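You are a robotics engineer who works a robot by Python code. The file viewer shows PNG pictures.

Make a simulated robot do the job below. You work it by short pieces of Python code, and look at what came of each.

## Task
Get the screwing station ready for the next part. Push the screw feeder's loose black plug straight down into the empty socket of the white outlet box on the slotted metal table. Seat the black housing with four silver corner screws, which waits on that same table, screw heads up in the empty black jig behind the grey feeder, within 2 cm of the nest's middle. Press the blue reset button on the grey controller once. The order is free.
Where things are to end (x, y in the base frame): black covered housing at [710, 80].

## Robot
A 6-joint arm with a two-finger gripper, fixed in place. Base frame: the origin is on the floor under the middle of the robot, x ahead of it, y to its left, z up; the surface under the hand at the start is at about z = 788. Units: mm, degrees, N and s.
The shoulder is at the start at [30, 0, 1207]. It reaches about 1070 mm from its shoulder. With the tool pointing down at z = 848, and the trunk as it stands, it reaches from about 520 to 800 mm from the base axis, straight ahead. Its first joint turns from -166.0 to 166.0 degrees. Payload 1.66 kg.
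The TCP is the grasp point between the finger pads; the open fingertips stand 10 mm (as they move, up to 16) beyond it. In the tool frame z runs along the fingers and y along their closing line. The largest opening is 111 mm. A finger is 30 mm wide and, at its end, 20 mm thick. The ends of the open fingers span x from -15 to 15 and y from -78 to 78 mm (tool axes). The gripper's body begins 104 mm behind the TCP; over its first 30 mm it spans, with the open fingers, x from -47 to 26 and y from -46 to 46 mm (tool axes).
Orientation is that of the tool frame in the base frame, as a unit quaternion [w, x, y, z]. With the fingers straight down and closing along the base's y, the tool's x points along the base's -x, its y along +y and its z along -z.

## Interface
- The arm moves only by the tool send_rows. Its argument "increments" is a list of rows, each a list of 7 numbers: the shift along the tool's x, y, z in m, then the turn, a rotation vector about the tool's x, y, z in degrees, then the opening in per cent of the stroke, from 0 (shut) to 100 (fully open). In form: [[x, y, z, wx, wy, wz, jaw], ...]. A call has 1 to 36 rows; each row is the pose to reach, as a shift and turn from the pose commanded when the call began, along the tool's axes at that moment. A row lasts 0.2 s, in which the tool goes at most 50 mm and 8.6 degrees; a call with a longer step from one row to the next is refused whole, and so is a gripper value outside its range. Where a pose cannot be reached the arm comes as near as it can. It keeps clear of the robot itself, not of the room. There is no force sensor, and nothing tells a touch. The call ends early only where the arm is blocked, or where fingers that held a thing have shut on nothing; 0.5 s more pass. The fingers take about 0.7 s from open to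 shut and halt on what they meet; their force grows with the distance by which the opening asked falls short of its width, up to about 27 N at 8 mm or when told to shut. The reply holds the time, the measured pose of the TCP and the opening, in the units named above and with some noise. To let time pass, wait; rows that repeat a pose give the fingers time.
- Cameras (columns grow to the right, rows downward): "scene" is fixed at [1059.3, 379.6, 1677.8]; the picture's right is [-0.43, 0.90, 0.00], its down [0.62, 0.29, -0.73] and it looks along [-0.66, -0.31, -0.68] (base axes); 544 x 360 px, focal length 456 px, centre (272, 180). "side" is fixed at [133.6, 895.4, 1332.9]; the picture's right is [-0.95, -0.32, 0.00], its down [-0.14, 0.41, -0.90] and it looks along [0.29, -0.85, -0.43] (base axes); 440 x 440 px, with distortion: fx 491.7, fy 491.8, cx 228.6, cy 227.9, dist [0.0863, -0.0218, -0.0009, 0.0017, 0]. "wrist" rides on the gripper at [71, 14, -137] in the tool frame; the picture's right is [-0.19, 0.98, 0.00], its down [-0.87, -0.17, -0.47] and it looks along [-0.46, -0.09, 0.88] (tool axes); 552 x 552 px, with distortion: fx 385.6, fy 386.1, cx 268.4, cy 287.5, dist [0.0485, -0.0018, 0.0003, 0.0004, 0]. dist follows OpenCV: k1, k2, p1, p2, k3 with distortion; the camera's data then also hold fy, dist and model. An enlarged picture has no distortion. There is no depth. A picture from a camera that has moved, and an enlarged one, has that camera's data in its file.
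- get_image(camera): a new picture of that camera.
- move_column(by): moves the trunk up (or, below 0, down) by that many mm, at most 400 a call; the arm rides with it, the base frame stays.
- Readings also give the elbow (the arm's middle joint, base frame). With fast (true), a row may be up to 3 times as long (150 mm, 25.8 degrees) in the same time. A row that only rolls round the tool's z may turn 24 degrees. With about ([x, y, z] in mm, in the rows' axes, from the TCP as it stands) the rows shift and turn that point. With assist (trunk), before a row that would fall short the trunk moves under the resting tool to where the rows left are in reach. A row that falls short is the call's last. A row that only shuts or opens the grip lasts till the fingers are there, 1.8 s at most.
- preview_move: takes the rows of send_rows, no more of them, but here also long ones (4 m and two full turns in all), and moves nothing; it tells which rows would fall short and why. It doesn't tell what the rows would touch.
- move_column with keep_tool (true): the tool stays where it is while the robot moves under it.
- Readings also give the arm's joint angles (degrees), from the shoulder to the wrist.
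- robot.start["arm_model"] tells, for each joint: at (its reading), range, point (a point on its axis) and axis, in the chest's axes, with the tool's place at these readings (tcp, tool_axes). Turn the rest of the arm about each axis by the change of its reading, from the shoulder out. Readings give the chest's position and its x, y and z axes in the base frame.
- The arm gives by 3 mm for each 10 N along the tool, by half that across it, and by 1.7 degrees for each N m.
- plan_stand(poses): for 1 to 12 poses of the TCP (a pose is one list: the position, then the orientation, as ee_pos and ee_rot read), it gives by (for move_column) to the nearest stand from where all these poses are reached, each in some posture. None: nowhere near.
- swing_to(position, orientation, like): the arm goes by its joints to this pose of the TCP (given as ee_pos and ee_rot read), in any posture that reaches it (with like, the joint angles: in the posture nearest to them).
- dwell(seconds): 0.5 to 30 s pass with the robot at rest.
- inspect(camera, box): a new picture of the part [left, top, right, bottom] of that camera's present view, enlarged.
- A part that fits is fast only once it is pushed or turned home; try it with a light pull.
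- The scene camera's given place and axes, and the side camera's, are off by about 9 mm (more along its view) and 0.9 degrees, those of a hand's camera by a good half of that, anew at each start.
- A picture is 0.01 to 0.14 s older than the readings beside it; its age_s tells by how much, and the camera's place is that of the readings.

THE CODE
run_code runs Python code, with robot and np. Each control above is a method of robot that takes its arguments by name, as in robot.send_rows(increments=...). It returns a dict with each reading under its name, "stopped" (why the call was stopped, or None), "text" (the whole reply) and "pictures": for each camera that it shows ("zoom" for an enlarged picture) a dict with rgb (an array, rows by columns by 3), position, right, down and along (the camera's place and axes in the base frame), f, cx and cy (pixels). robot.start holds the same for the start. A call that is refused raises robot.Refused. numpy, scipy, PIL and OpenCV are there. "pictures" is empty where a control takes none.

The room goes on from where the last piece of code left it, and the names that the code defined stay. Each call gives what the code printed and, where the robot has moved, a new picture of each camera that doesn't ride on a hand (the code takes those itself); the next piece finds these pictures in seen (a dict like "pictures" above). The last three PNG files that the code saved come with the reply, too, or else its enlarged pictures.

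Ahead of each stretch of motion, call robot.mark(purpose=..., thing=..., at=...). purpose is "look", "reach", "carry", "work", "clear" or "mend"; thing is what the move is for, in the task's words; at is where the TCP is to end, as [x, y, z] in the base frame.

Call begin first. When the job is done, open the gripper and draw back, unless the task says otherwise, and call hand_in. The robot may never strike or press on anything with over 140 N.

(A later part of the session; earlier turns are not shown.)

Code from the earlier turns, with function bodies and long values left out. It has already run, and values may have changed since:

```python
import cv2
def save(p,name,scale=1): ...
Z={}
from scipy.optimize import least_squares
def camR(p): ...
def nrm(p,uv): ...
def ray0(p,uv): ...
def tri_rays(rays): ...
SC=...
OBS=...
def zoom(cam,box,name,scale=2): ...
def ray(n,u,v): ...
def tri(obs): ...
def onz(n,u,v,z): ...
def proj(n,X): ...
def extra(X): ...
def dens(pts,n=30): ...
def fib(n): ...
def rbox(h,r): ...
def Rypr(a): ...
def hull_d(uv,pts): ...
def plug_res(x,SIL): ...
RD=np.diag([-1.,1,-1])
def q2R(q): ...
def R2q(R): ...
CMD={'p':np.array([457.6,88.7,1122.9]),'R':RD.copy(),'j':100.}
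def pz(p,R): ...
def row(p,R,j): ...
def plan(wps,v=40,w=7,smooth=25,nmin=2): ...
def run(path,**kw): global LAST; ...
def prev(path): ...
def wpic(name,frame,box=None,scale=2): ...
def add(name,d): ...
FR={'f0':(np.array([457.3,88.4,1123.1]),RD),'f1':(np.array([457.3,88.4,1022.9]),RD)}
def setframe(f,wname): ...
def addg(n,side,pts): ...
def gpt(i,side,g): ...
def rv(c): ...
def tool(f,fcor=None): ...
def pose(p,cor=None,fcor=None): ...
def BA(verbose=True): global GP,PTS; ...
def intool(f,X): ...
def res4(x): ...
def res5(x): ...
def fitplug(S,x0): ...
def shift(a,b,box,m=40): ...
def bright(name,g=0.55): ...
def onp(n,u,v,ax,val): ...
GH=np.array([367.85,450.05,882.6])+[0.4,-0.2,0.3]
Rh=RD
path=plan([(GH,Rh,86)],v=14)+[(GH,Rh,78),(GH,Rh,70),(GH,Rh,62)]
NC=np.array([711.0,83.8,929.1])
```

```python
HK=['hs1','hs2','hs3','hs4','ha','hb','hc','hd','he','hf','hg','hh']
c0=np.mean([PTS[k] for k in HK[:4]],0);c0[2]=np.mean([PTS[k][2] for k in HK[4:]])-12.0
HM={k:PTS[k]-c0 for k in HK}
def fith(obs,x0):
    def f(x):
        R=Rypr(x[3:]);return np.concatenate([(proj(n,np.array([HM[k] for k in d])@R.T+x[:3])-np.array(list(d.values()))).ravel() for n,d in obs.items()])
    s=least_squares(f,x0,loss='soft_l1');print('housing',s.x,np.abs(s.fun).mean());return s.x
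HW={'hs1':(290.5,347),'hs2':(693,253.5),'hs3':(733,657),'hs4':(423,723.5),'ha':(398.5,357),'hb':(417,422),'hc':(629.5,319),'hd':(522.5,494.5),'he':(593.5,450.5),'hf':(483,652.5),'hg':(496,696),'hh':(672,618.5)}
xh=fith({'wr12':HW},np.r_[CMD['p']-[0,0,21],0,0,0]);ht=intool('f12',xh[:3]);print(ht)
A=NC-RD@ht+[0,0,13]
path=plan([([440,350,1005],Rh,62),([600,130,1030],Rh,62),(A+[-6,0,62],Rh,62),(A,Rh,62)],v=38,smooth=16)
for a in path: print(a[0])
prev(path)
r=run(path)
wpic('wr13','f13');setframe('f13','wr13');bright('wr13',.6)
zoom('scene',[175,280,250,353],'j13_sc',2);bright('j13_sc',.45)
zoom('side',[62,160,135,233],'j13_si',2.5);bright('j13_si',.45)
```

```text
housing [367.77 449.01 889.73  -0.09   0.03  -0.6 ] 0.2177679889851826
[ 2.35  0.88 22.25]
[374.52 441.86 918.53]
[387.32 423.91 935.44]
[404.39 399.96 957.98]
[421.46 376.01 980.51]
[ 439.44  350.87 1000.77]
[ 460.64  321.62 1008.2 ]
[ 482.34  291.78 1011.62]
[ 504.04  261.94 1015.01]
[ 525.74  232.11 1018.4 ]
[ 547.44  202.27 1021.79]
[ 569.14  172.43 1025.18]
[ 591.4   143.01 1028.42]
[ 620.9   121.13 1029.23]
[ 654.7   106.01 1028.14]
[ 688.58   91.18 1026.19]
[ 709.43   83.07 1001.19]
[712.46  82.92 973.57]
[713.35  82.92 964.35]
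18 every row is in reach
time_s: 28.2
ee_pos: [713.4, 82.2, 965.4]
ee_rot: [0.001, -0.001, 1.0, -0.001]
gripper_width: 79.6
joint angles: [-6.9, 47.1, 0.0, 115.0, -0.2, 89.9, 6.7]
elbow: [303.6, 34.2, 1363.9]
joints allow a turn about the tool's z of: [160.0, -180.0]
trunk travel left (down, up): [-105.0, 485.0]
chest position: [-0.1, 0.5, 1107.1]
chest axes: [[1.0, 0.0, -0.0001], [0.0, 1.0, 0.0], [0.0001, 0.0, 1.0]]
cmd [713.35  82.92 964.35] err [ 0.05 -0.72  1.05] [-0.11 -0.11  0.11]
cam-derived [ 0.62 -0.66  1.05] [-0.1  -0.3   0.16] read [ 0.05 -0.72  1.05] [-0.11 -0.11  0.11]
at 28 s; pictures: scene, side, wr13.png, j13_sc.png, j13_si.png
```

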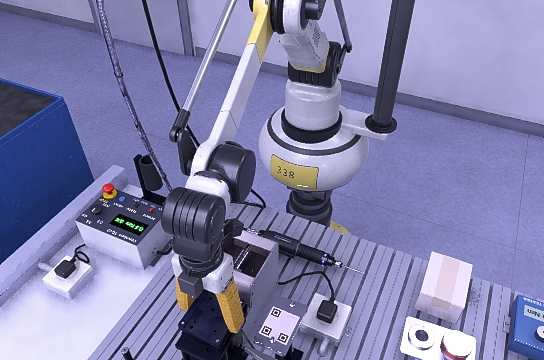

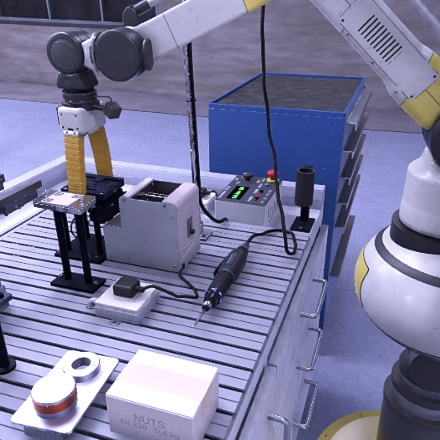

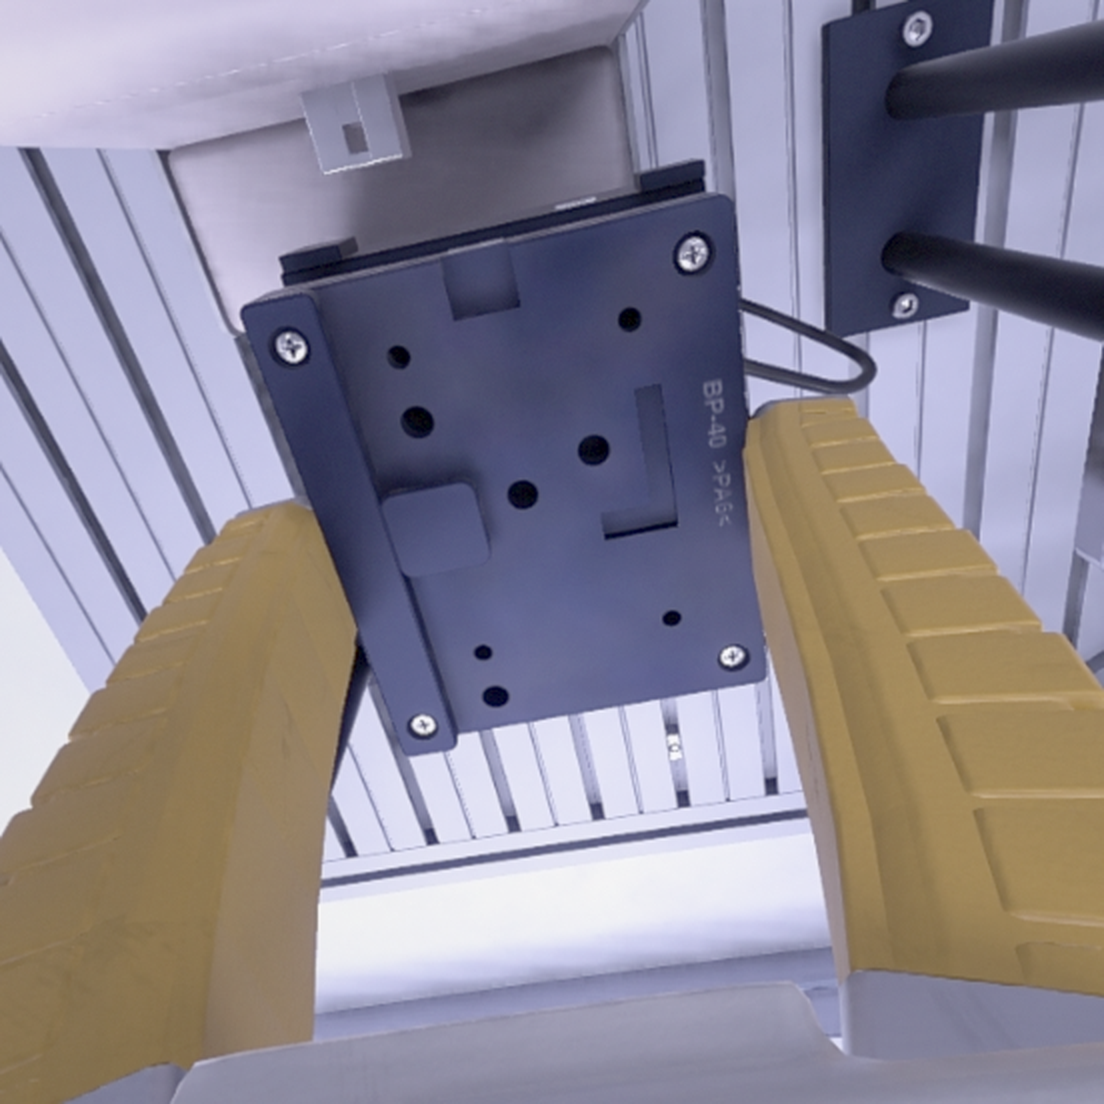

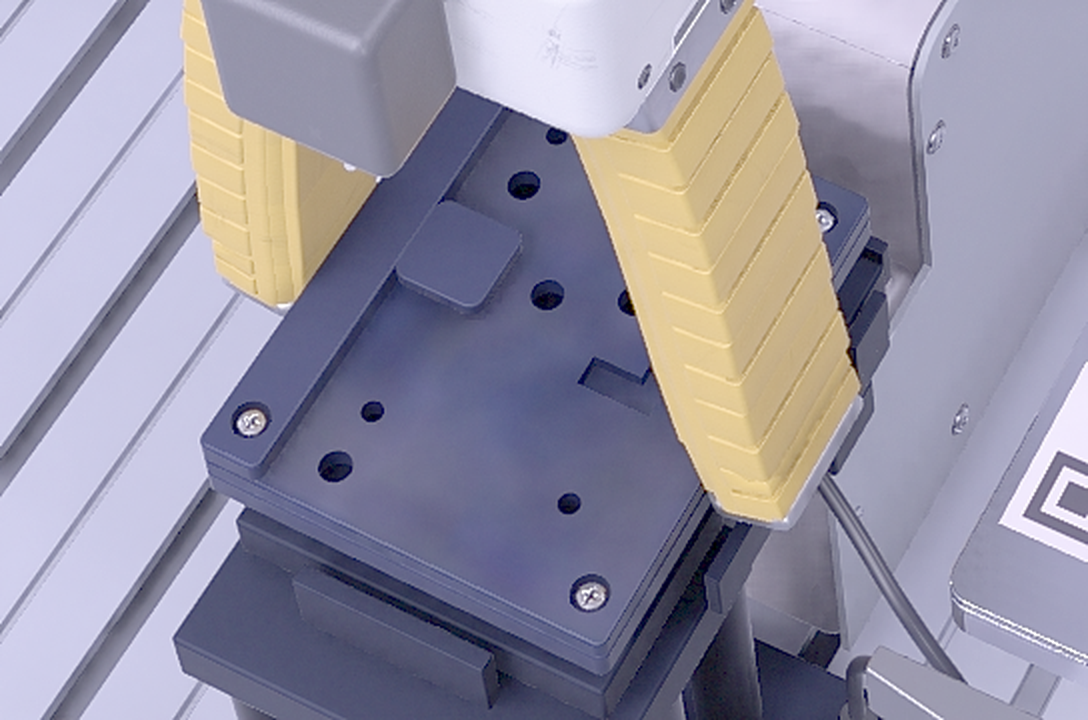

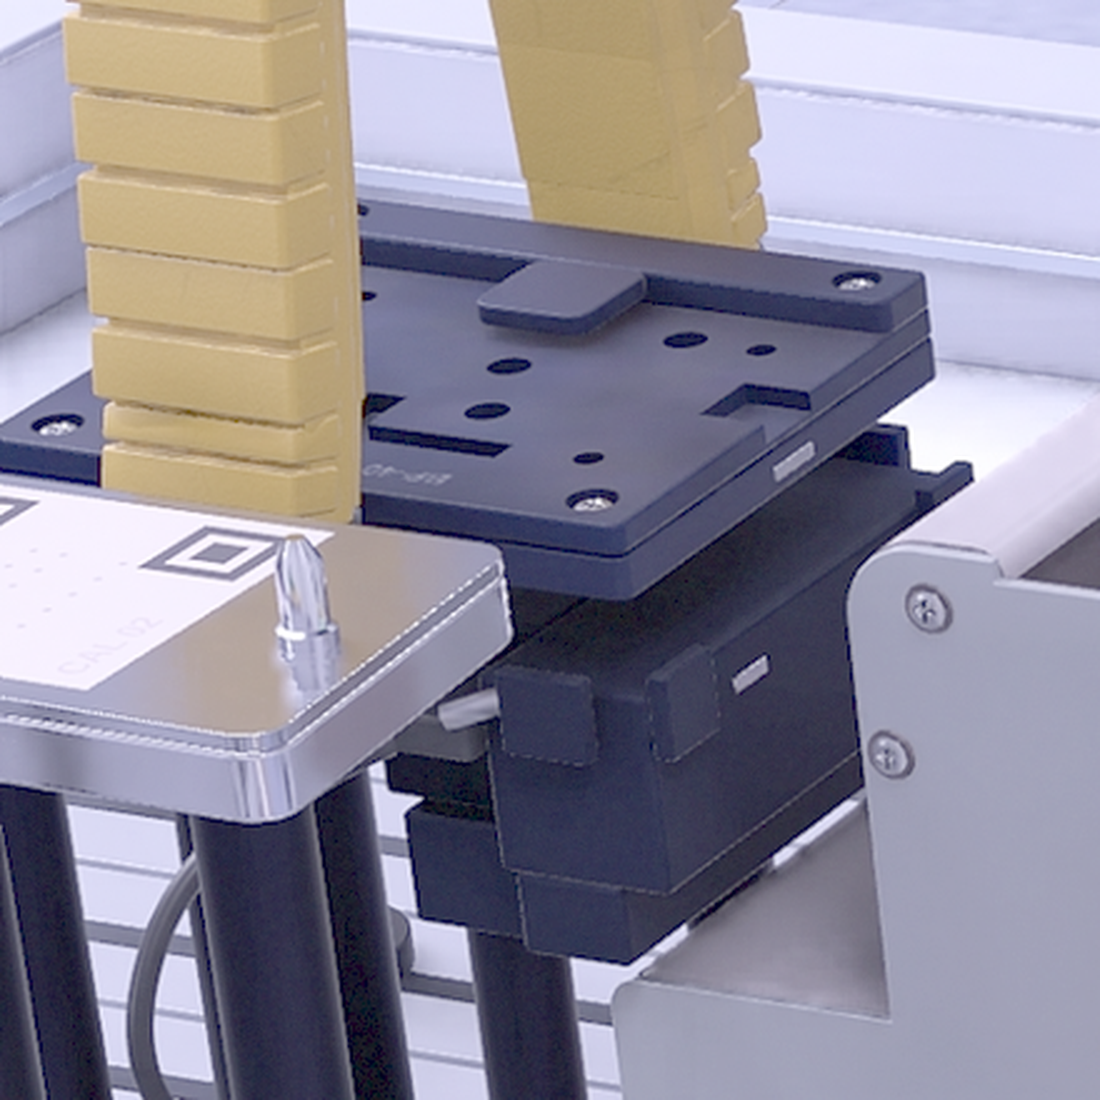

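```python
add('wr13',{'cals':(917.5,28.5),'nut1':(674,747)})
HS={'hs4':(251,422),'hs3':(590,595),'hb':(524,185),'hd':(547,295),'hf':(372,411),'hg':(335.5,466.5),'hh':(569,503)}
HI={'ha':(761,350),'hb':(685,340),'hc':(588.5,457.5),'hd':(508,366),'he':(487,411)}
for n,d in (('wr13',HW),('j13_sc',HS),('j13_si',HI)): add(n,{'m_'+k:v for k,v in d.items()})
for f in ['f11','f12']: FR.pop(f)
BA(['dot','m_hd'])
xh=fith({'wr13':HW,'j13_sc':HS,'j13_si':HI},np.r_[CMD['p']-[0,0,21],0,0,0])
print(tool('f13')[0]-CMD['p'])
W={'-y far in':[('j2_sc',247,419),('j3_si',414,293)],'-y near in':[('j2_sc',478,82),('j3_si',901,356)],'far -y in':[('j2_sc',304,516),('j3_si',266,335)],
'near+y in +y':[('j2_sc',883,204),('j3_si',648,603)],'near+y out -y':[('j2_sc',835,172),('j3_si',712,574),('wr13',641,173)],'near+y out +y':[('j2_sc',888,194),('j3_si',665,606),('wr13',702,159)],
'near-y out -y':[('j2_sc',524,39),('j3_si',971,387),('wr13',280,257)],'+y near out':[('j2_sc',856,298),('j3_si',497,602)],'floor':[('j2_sc',238,472),('j3_si',361,324)]}
for k,o in W.items(): print(k,*tri(o))
zw=np.mean([tri(o)[0][2] for k,o in W.items() if k!='floor']);print(zw)
for nm,pp in {'-y in':[(478,82),(247,419)],'+y in':[(774,407),(705,528),(843,292)],'far in':[(304,516),(495,604)],'near in':[(517,49),(567,70),(829,183),(883,204)]}.items():
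    print(nm,[onz('j2_sc',u,v,zw) for u,v in pp])
wpic('f13a','f13',[110,90,210,190]);bright('f13a',.45)
wpic('f13b','f13',[290,60,390,160]);bright('f13b',.45)
```

```text
cost 280.06317762353643 GP [  15.32   43.38 -141.82 -117.74] [0.04 0.21 1.6  1.6 ]
scene [-3.76 -4.01 -6.39  0.62 -0.62 -0.08] +- [1.34 1.63 1.63 0.08 0.09 0.07]
side [-1.64  4.19  0.   -0.71 -0.3  -0.09] +- [1.22 1.68 1.29 0.08 0.09 0.07]
wrist [ 0.04  3.31 11.07 -0.09 -0.1   0.84] +- [0.37 0.84 1.41 0.09 0.09 0.09]
f0 [ 0.23 -0.25 -0.94  0.01 -0.02 -0.06]
f1 [ 0.07  0.09 -0.07  0.01  0.03 -0.07]
f10 [-0.46  0.22 -0.24  0.03 -0.12  0.01]
f13 [ 0.08 -0.6  -0.02  0.06  0.04  0.21]
f2 [ 0.06  0.14  0.02 -0.18  0.02 -0.08]
f3 [ 0.04 -0.47  0.37 -0.04 -0.03  0.04]
f4 [-0.1   0.58  0.04 -0.1   0.06 -0.01]
f5 [ 0.01  0.23  0.69  0.02 -0.03 -0.04]
g_sc [0.7 0.5 0.1 0.3]
g_si [0.2 0.6 0.4 0.4]
g1_sc [0.6 0.6 0.9 0.4]
g1_si [0.7 0.8 0.3 1. ]
g2_si [0.4 0.1 0.4 0.8]
g2_sc [0.4 0.1 2.4 0.7]
g4_si [0.3 0.3 0.7 0. ]
p10_si [0.5 0.2 1.1 0.8]
dot [730.36  50.95 929.76] +- [0.49 0.56 1.68] [0.2, 1.5, 0.3, 0.3, 1.5]
tip [405.94 291.35 815.42] +- [0.42 0.48 1.58] [1.1, 0.6, 0.8, 0.5, 1.1, 1.1, 2.6, 1.9, 0.2]
qr1 [673.87 191.91 975.51] +- [0.4  0.46 1.61] [2.0, 2.6, 1.0, 1.1]
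ft1 [539.28   8.4  953.21] +- [0.49 0.51 1.7 ] [5.1, 3.0, 0.4, 0.9]
nut1 [1020.25  166.71  687.74] +- [10.14  1.27  8.05] [12.2, 54.9, 73.4]
m_hd [705.99  80.75 954.89] +- [0.44 0.5  1.66] [0.0, 0.3, 0.5]
housing [711.51  82.77 942.89   0.15  -0.15  -0.76] 0.31258613930519746
[ 0.3  -1.06  0.68]
-y far in [750.05  41.18 934.07] [0.25, 0.25]
-y near in [670.29  41.02 934.25] [0.57, 0.57]
far -y in [761.55  61.17 933.67] [0.13, 0.13]
near+y in +y [659.79 124.81 932.71] [0.05, 0.05]
near+y out -y [657.31 113.03 932.33] [0.13, 0.1, 0.04]
near+y out +y [657.37 124.39 932.41] [0.19, 0.11, 0.21]
near-y out -y [657.57  43.27 932.45] [0.35, 0.06, 0.34]
+y near out [679.57 129.7  932.23] [0.16, 0.16]
floor [757.81  43.75 929.35] [0.05, 0.05]
933.0154865076872
-y in [array([670.13,  40.95, 933.02]), array([749.8 ,  40.93, 933.02])]
+y in [array([706.03, 126.88, 933.02]), array([732.22, 127.31, 933.02]), array([679.78, 127.03, 933.02])]
far in [array([761.38,  61.01, 933.02]), array([760.88, 100.92, 933.02])]
near in [array([660.39,  43.86, 933.02]), array([660.3 ,  55.2 , 933.02]), array([660.4 , 113.48, 933.02]), array([659.99, 124.95, 933.02])]
at 28 s; pictures: f13a.png, f13b.png
```

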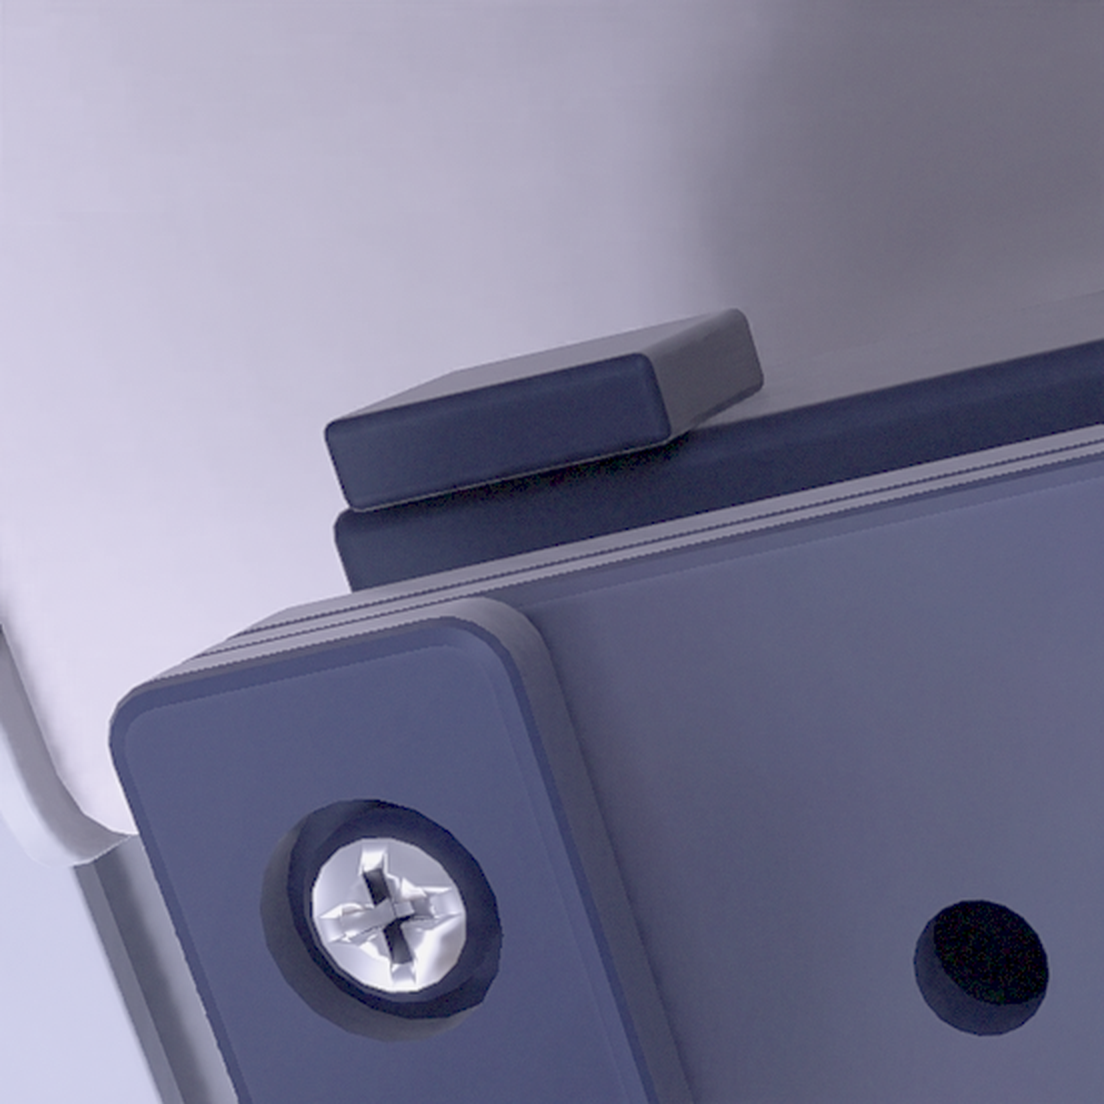

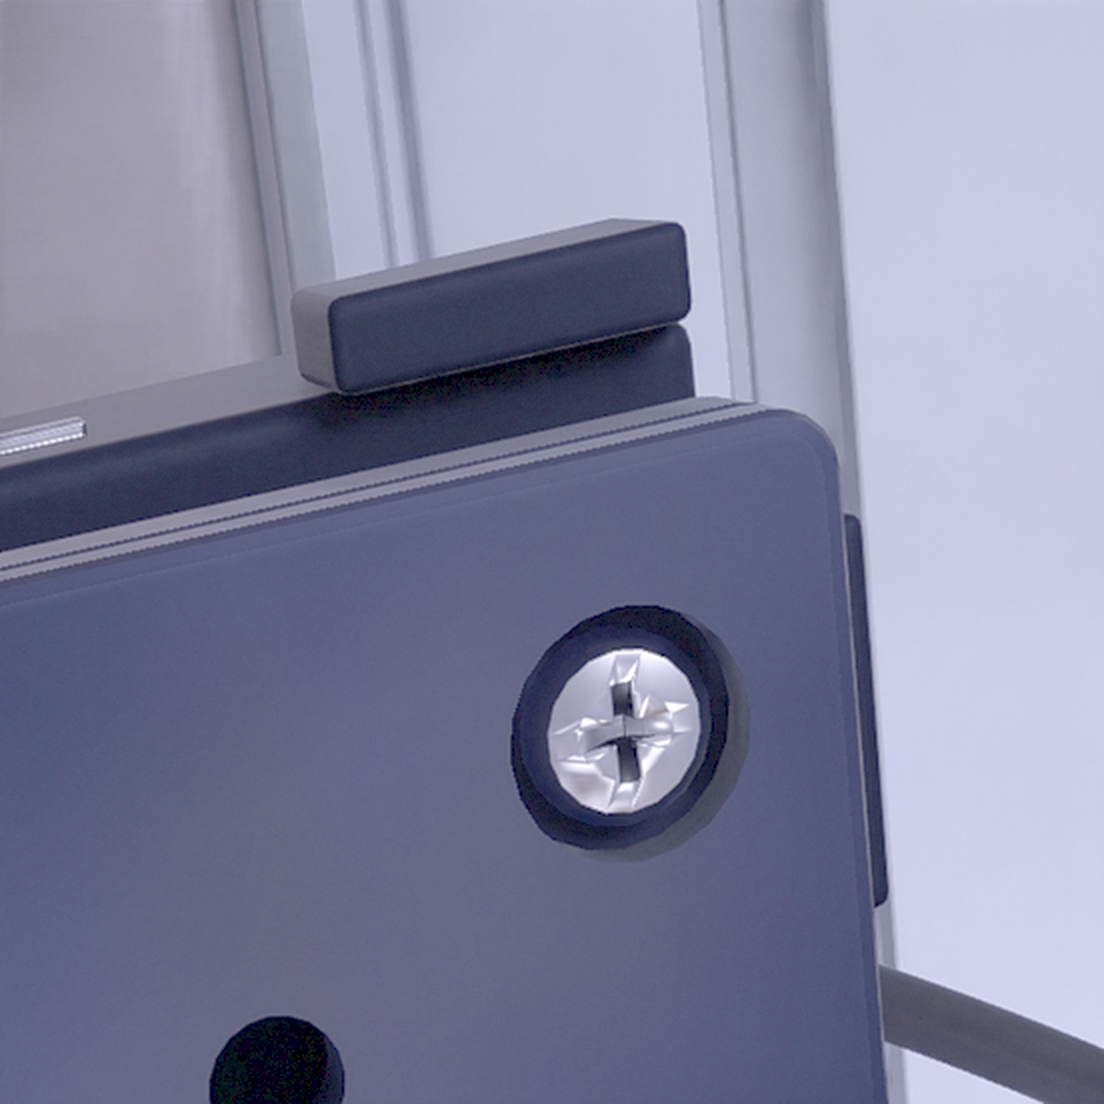

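```python
OBS['nut1']=[o for o in OBS['nut1'] if o[0]!='wr13']
OBS['tn1']=[('j2_sc',524,39),('j3_si',971,387),('wr13',280,257)]
OBS['tn2']=[('j2_sc',888,194),('j3_si',665,606),('wr13',702,159)]
BA(['dot','m_hd','tn1','tn2'])
xh=fith({'wr13':HW,'j13_sc':HS,'j13_si':HI},np.r_[CMD['p']-[0,0,21],0,0,0])
print(tool('f13')[0]-CMD['p'])
for k,o in W.items(): print(k,*tri(o))
zt_=PTS['tn1'][2]
print('tabs in',onz('f13a',350,513,zt_),onz('f13a',670,443,zt_),onz('f13b',341,395,zt_),onz('f13b',692,318,zt_),'+y wall out',onz('f13b',861,520,zt_),onz('f13b',888,900,zt_))
print('housing near bottom edge',onz('f13a',350,590,xh[2]+1),onz('f13b',690,398,xh[2]))
print('housing +y top edge',onz('f13b',842,500,xh[2]+11),onz('f13b',888,1090,xh[2]+11),'-y',onz('f13a',115,765,xh[2]+17),onz('f13a',236,1095,xh[2]+17))
```

```text
cost 71.24885174074461 GP [  15.32   43.45 -141.87 -117.79] [0.04 0.21 1.6  1.6 ]
scene [-4.01 -4.02 -6.45  0.62 -0.61 -0.07] +- [1.31 1.62 1.63 0.08 0.09 0.07]
side [-1.86  4.01 -0.14 -0.72 -0.29 -0.1 ] +- [1.2  1.67 1.29 0.08 0.09 0.07]
wrist [ 0.    3.27 11.1  -0.09 -0.12  0.86] +- [0.37 0.83 1.41 0.09 0.09 0.09]
f0 [ 0.31 -0.33 -0.97  0.03 -0.   -0.04]
f1 [ 0.11 -0.01 -0.16  0.05  0.02 -0.02]
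f10 [-0.43  0.28 -0.21  0.05 -0.12  0.02]
f13 [-0.04 -0.51  0.12 -0.04  0.03  0.02]
f2 [ 0.07  0.16  0.   -0.17  0.04 -0.06]
f3 [ 0.02 -0.45  0.33 -0.04 -0.02  0.06]
f4 [-0.1   0.6   0.02 -0.09  0.05  0.  ]
f5 [ 0.02  0.26  0.67  0.02 -0.03 -0.03]
g_sc [0.8 0.4 0.  0.3]
g_si [0.1 0.7 0.2 0.4]
g1_sc [0.6 0.6 0.9 0.4]
g1_si [0.6 0.6 0.5 1. ]
g2_si [0.4 0.1 0.4 0.8]
g2_sc [0.4 0.1 2.4 0.7]
g4_si [0.3 0.3 0.7 0.1]
p10_si [0.5 0.2 1.1 0.8]
dot [730.36  50.81 929.65] +- [0.49 0.55 1.67] [0.4, 1.4, 0.3, 0.4, 1.5]
tip [405.94 291.3  815.34] +- [0.42 0.48 1.58] [1.1, 0.6, 0.8, 0.5, 1.1, 1.0, 2.6, 1.9, 0.3]
qr1 [673.92 191.78 975.42] +- [0.41 0.45 1.61] [2.2, 2.7, 1.0, 1.3]
ft1 [539.26   8.29 953.15] +- [0.49 0.51 1.7 ] [4.9, 3.0, 0.4, 0.9]
m_hd [705.98  80.67 954.8 ] +- [0.44 0.5  1.65] [0.3, 0.4, 0.6]
tn1 [657.45  43.23 932.38] +- [0.46 0.52 1.67] [1.2, 0.1, 1.1]
tn2 [657.39 124.4  932.42] +- [0.4  0.46 1.63] [0.4, 0.1, 0.4]
housing [711.46  82.72 942.82   0.    -0.13  -0.7 ] 0.3723352897628291
[ 0.19 -0.97  0.82]
-y far in [750.06  41.02 933.95] [0.23, 0.23]
-y near in [670.29  40.87 934.15] [0.55, 0.55]
far -y in [761.56  61.01 933.55] [0.1, 0.1]
near+y in +y [659.8  124.69 932.63] [0.03, 0.03]
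near+y out -y [657.3  113.05 932.32] [0.15, 0.12, 0.14]
near+y out +y [657.38 124.4  932.41] [0.07, 0.03, 0.07]
near-y out -y [657.45  43.23 932.36] [0.23, 0.03, 0.21]
+y near out [679.59 129.57 932.14] [0.18, 0.18]
floor [757.82  43.59 929.23] [0.03, 0.03]
tabs in [660.27  42.57 932.38] [660.35  54.38 932.38] [660.35 112.94 932.38] [660.42 124.82 932.38] +y wall out [667.77 129.88 932.38] [680.35 129.8  932.38]
housing near bottom edge [661.83  45.4  943.82] [662.01 122.58 942.82]
housing +y top edge [664.79 124.68 953.82] [682.06 124.67 953.82] -y [663.91  41.94 959.82] [674.05  41.88 959.82]
at 28 s; pictures: none, as the robot has not moved
```

```python
NC=np.array([710.9,83.8,929.3])
ht=intool('f13',xh[:3])
Rn=Rypr([0,0.1,0.65])@RD
tg=CMD['p']+CMD['R']@ht-Rn@ht+[-0.5,0.6,-7.0]
r=run(plan([(tg,Rn,62)],v=6,nmin=3))
wpic('wr14','f14');setframe('f14','wr14')
wpic('f14a','f14',[110,90,210,190]);bright('f14a',.45)
wpic('f14b','f14',[290,60,390,160]);bright('f14b',.45)
zoom('side',[62,160,135,233],'j14_si',2.5);bright('j14_si',.45)
zoom('scene',[175,280,250,353],'j14_sc',2);bright('j14_sc',.45)
def track(a,b,d,h=22,m=60,g=.45):
    s=SC[a];f=lambda n:cv2.resize((np.asarray(Z[n]['rgb']).astype(np.float32)/255)**g,None,fx=s,fy=s,interpolation=cv2.INTER_CUBIC)
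    A,B=f(a),cv2.copyMakeBorder(f(b),200,200,200,200,cv2.BORDER_REPLICATE);out={}
    for k,(u,v) in d.items():
        iu,iv=int(u),int(v);M=cv2.matchTemplate(B[200+iv-h-m:200+iv+h+m,200+iu-h-m:200+iu+h+m],A[iv-h:iv+h,iu-h:iu+h],cv2.TM_CCOEFF_NORMED)
        j,i=np.unravel_index(M[1:-1,1:-1].argmax(),M[1:-1,1:-1].shape);j+=1;i+=1
        du=.5*(M[j,i-1]-M[j,i+1])/(M[j,i-1]-2*M[j,i]+M[j,i+1]);dv=.5*(M[j-1,i]-M[j+1,i])/(M[j-1,i]-2*M[j,i]+M[j+1,i])
        if M.max()>.8: out[k]=(round(float(u+i-m+du),1),round(float(v+j-m+dv),1))
    return out
HS14=track('j13_sc','j14_sc',HS,m=35);HI14=track('j13_si','j14_si',{k:HI[k] for k in ['ha','hb','hc']},h=32)
print(HS14,HI14)
xh14=fith({'j14_sc':HS14,'j14_si':HI14},xh)
print('ref');fith({'j13_sc':HS,'j13_si':HI},xh)
bright('f14a',.45);bright('f14b',.45)
```

```text
time_s: 29.1
ee_pos: [714.3, 82.8, 956.7]
ee_rot: [-0.001, -0.001, 1.0, 0.003]
gripper_width: 79.6
joint angles: [-6.8, 47.8, 0.0, 115.8, 0.3, 90.1, 6.5]
elbow: [305.6, 32.3, 1359.0]
joints allow a turn about the tool's z of: [160.0, -170.0]
trunk travel left (down, up): [-105.0, 485.0]
chest position: [-0.0, 0.4, 1107.1]
chest axes: [[1.0, 0.0, -0.0002], [0.0, 1.0, 0.0001], [0.0002, -0.0001, 1.0]]
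cmd [712.89  83.26 957.34] err [ 1.41 -0.46 -0.64] [-0.31  0.01  0.12]
cam-derived [ 0.41 -1.37  0.77] [-0.41  0.01  0.27] read [ 1.41 -0.46 -0.64] [-0.31  0.01  0.12]
{'hs4': (261.2, 447.6), 'hs3': (598.0, 618.6), 'hb': (531.9, 209.5), 'hd': (555.0, 319.3), 'hf': (381.4, 435.9), 'hg': (345.3, 491.3), 'hh': (577.1, 526.8)} {'ha': (764.6, 405.7), 'hb': (688.6, 395.8), 'hc': (592.5, 512.6)}
housing [711.43  83.52 934.97   0.14  -0.16  -0.33] 0.23904386480876952
ref
housing [711.57  82.63 942.83   0.15  -0.3   -0.81] 0.3396510459973167
at 29 s; pictures: scene, side, j14_sc.png, f14a.png, f14b.png
```

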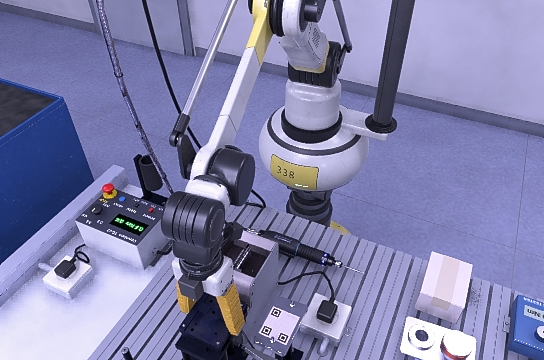

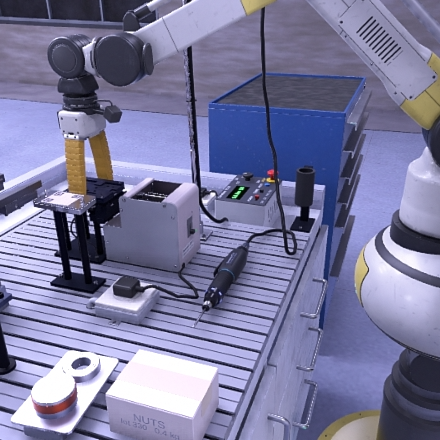

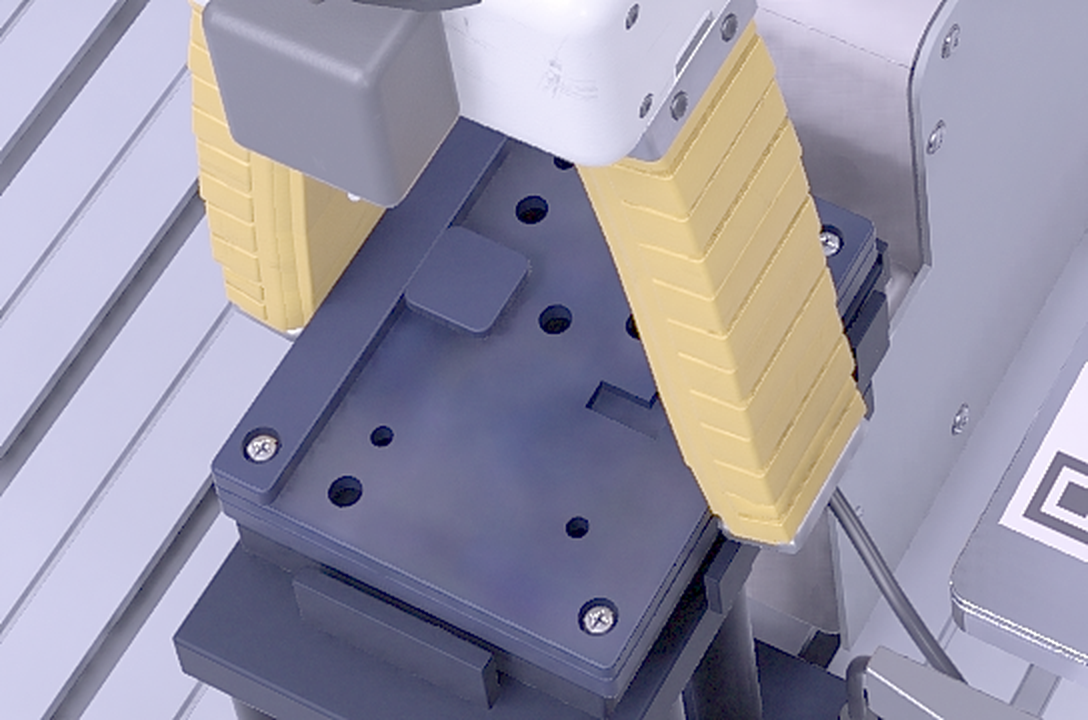

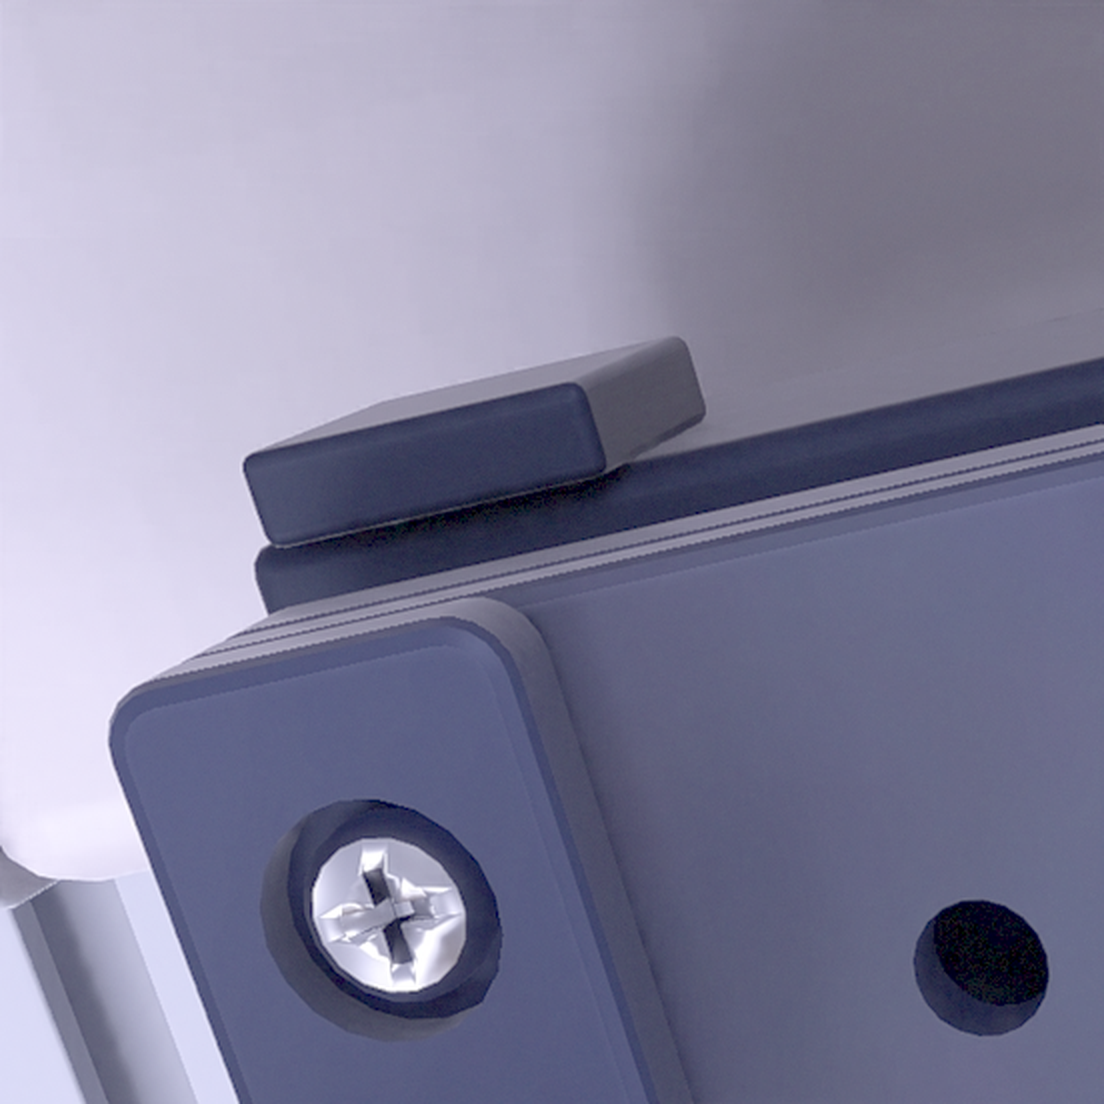

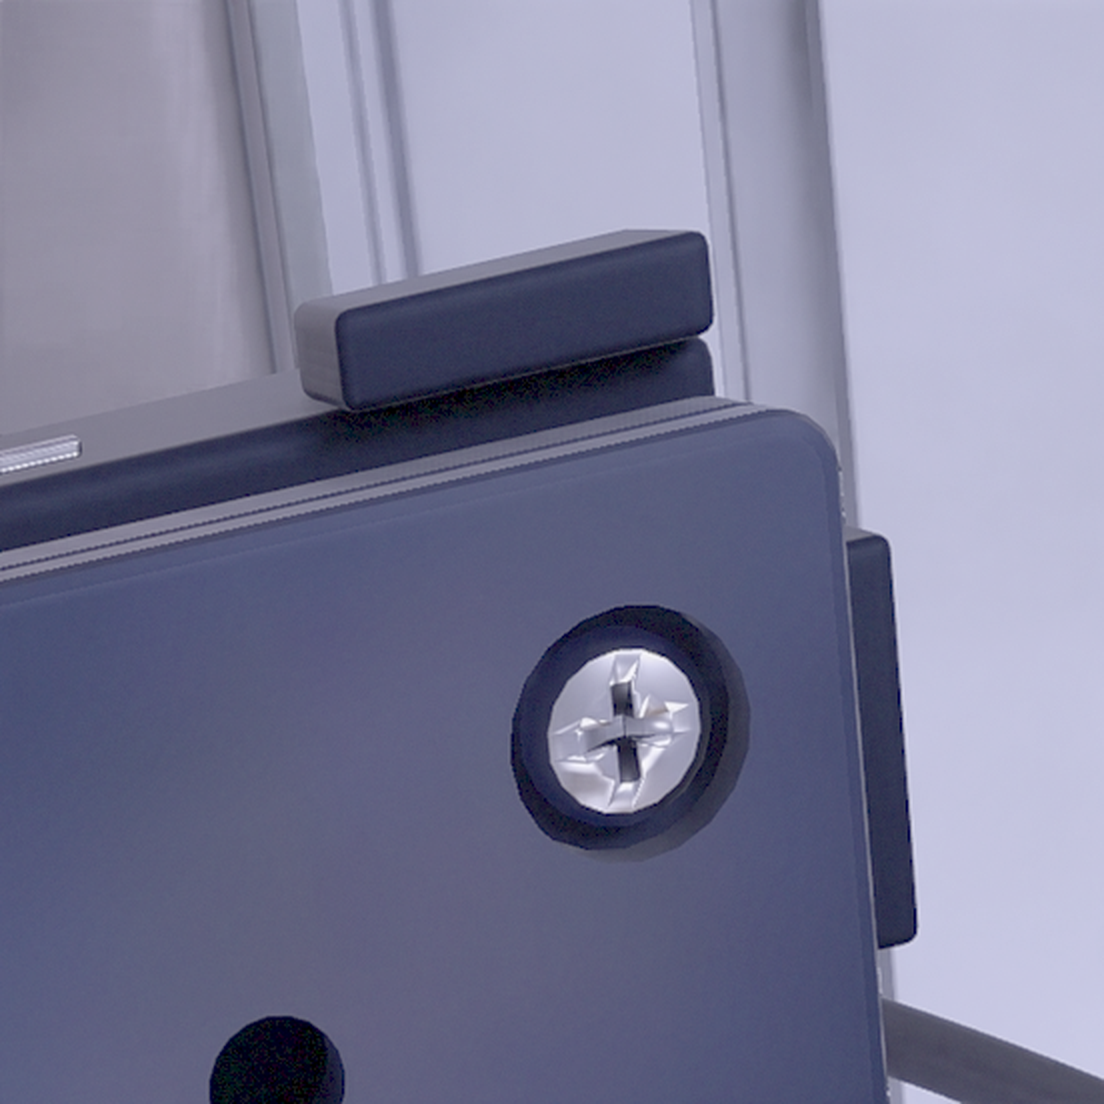

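```python
c=CMD['p'].copy()
r=run([(c+[-.5,.1,-.8],Rn,62),(c+[-.5,.1,-3],Rn,62),(c+[-.5,.1,-5.2],Rn,62),(c+[-.5,.1,-6.3],Rn,62)])
wpic('wr15','f15');setframe('f15','wr15')
wpic('f15a','f15',[100,30,400,330]);bright('f15a',.45)
zoom('side',[62,160,135,233],'j15_si',2.5);bright('j15_si',.45)
zoom('scene',[175,280,250,353],'j15_sc',2);bright('j15_sc',.45)
HS15=track('j14_sc','j15_sc',HS14,m=35);HI15=track('j14_si','j15_si',HI14,h=32)
xh15=fith({'j15_sc':HS15,'j15_si':HI15},xh)
```

```text
time_s: 30.2
ee_pos: [712.4, 82.7, 954.0]
ee_rot: [-0.001, -0.003, 1.0, 0.001]
gripper_width: 79.6
joint angles: [-6.8, 48.0, 0.0, 116.5, 0.1, 90.1, 6.6]
elbow: [307.3, 30.0, 1355.5]
joints allow a turn about the tool's z of: [160.0, -180.0]
trunk travel left (down, up): [-105.0, 485.0]
chest position: [-0.3, 0.4, 1107.2]
chest axes: [[1.0, 0.0, 0.0001], [0.0, 1.0, 0.0001], [-0.0001, -0.0001, 1.0]]
cmd [712.39  83.36 951.04] err [ 0.01 -0.66  2.96] [-0.54  0.01  0.34]
cam-derived [-0.16 -1.48  2.37] [-0.55 -0.13  0.29] read [ 0.01 -0.66  2.96] [-0.54  0.01  0.34]
housing [710.46  83.21 930.34   0.1   -0.17  -0.72] 0.25056247332649945
at 30 s; pictures: scene, side, f15a.png, j15_si.png, j15_sc.png
```

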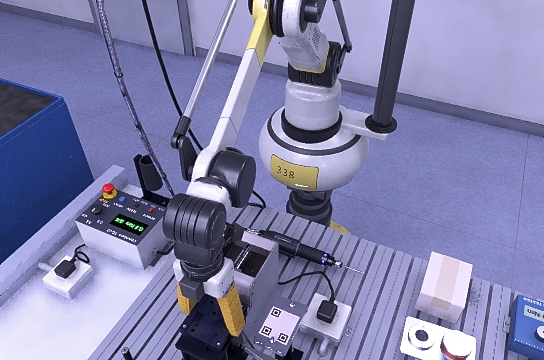

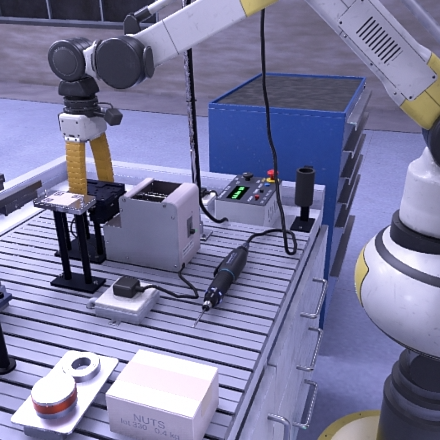

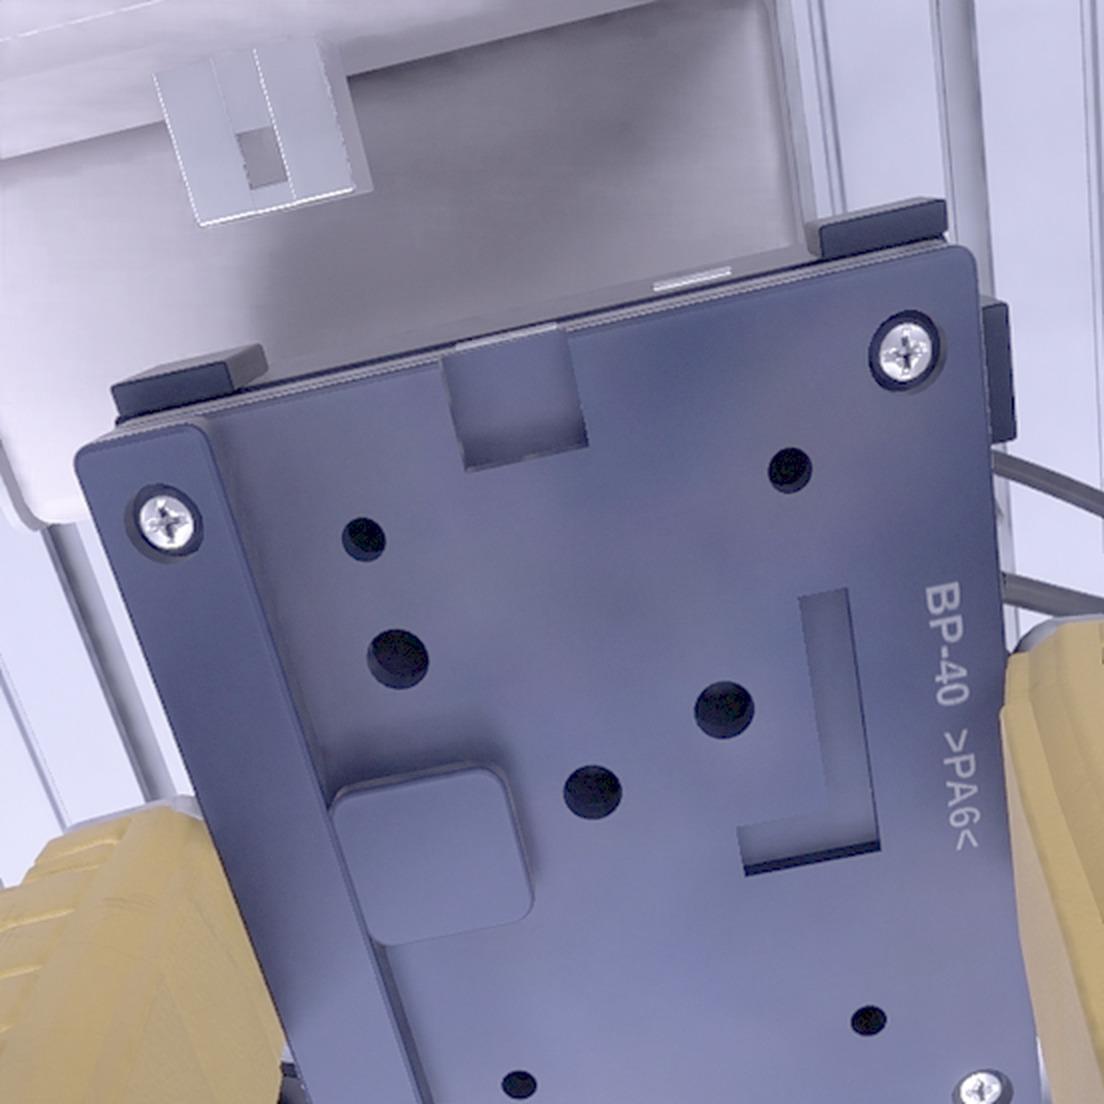

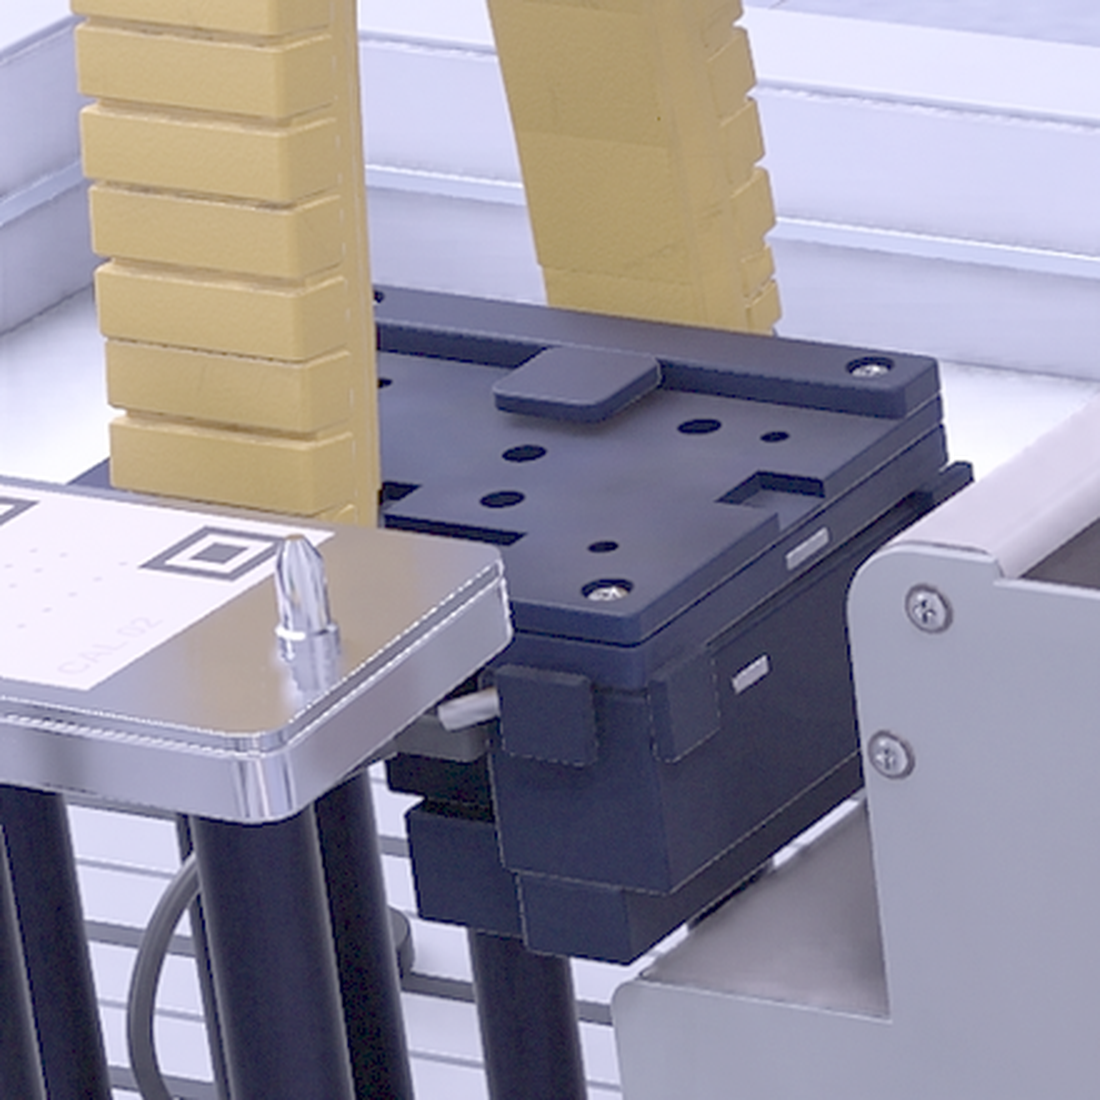

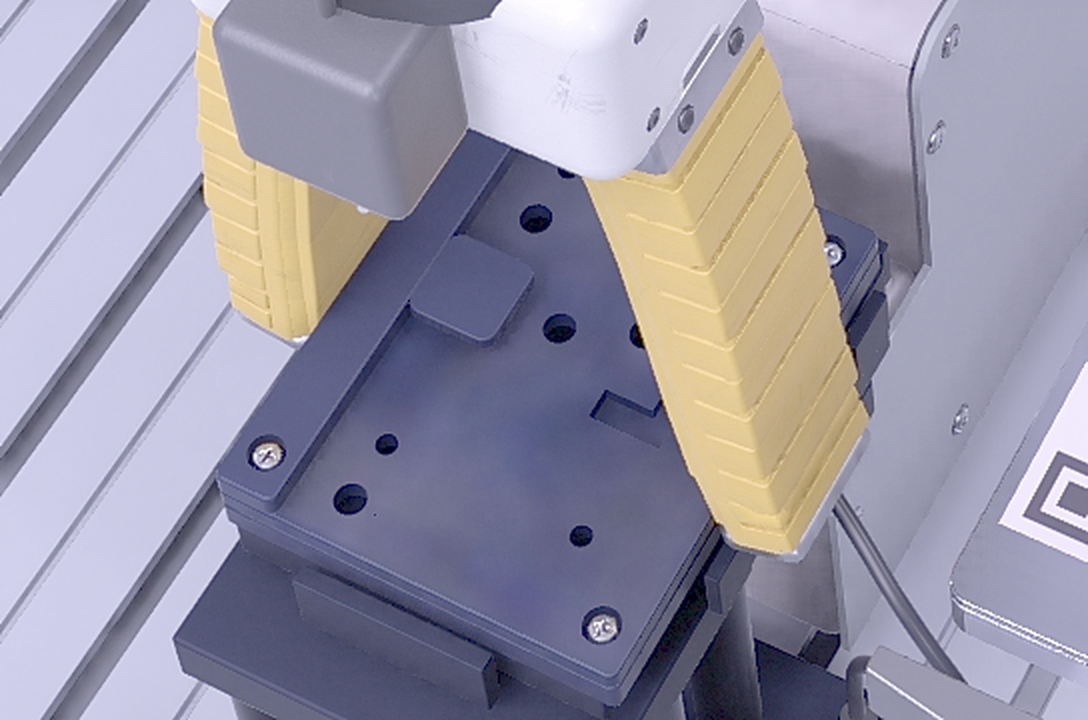

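```python
c=CMD['p'].copy()
robot.mark(purpose='clear',thing="black housing",at=[712,83,990])
r=run([(c+[0,0,1.2],Rn,72),(c+[0,0,1.8],Rn,80),(c+[0,0,2],Rn,86),(c+[0,0,2.2],Rn,86)])
zoom('side',[62,160,135,233],'j16_si',2.5);bright('j16_si',.45)
zoom('scene',[175,280,250,353],'j16_sc',2);bright('j16_sc',.45)
HS16=track('j15_sc','j16_sc',HS15,m=35);HI16=track('j15_si','j16_si',HI15,h=32)
xh16=fith({'j16_sc':HS16,'j16_si':HI16},xh)
zoom('side',[160,0,340,270],'lead_si',2.5)
```

```text
time_s: 31.5
ee_pos: [712.7, 83.0, 953.9]
ee_rot: [-0.001, -0.001, 1.0, 0.005]
gripper_width: 95.6
joint angles: [-6.7, 48.0, 0.0, 116.5, 0.6, 90.0, 6.5]
elbow: [303.4, 29.7, 1356.2]
joints allow a turn about the tool's z of: [160.0, -170.0]
trunk travel left (down, up): [-105.0, 485.0]
chest position: [-0.2, 0.5, 1107.1]
chest axes: [[1.0, 0.0, 0.0], [0.0, 1.0, 0.0], [0.0, 0.0, 1.0]]
cmd [712.39  83.36 953.24] err [ 0.31 -0.36  0.66] [-0.08  0.01  0.12]
housing [710.74  83.42 928.89  -0.1   -0.29   0.34] 0.2770414099101302
at 32 s; pictures: scene, side, j16_si.png, j16_sc.png, lead_si.png
```

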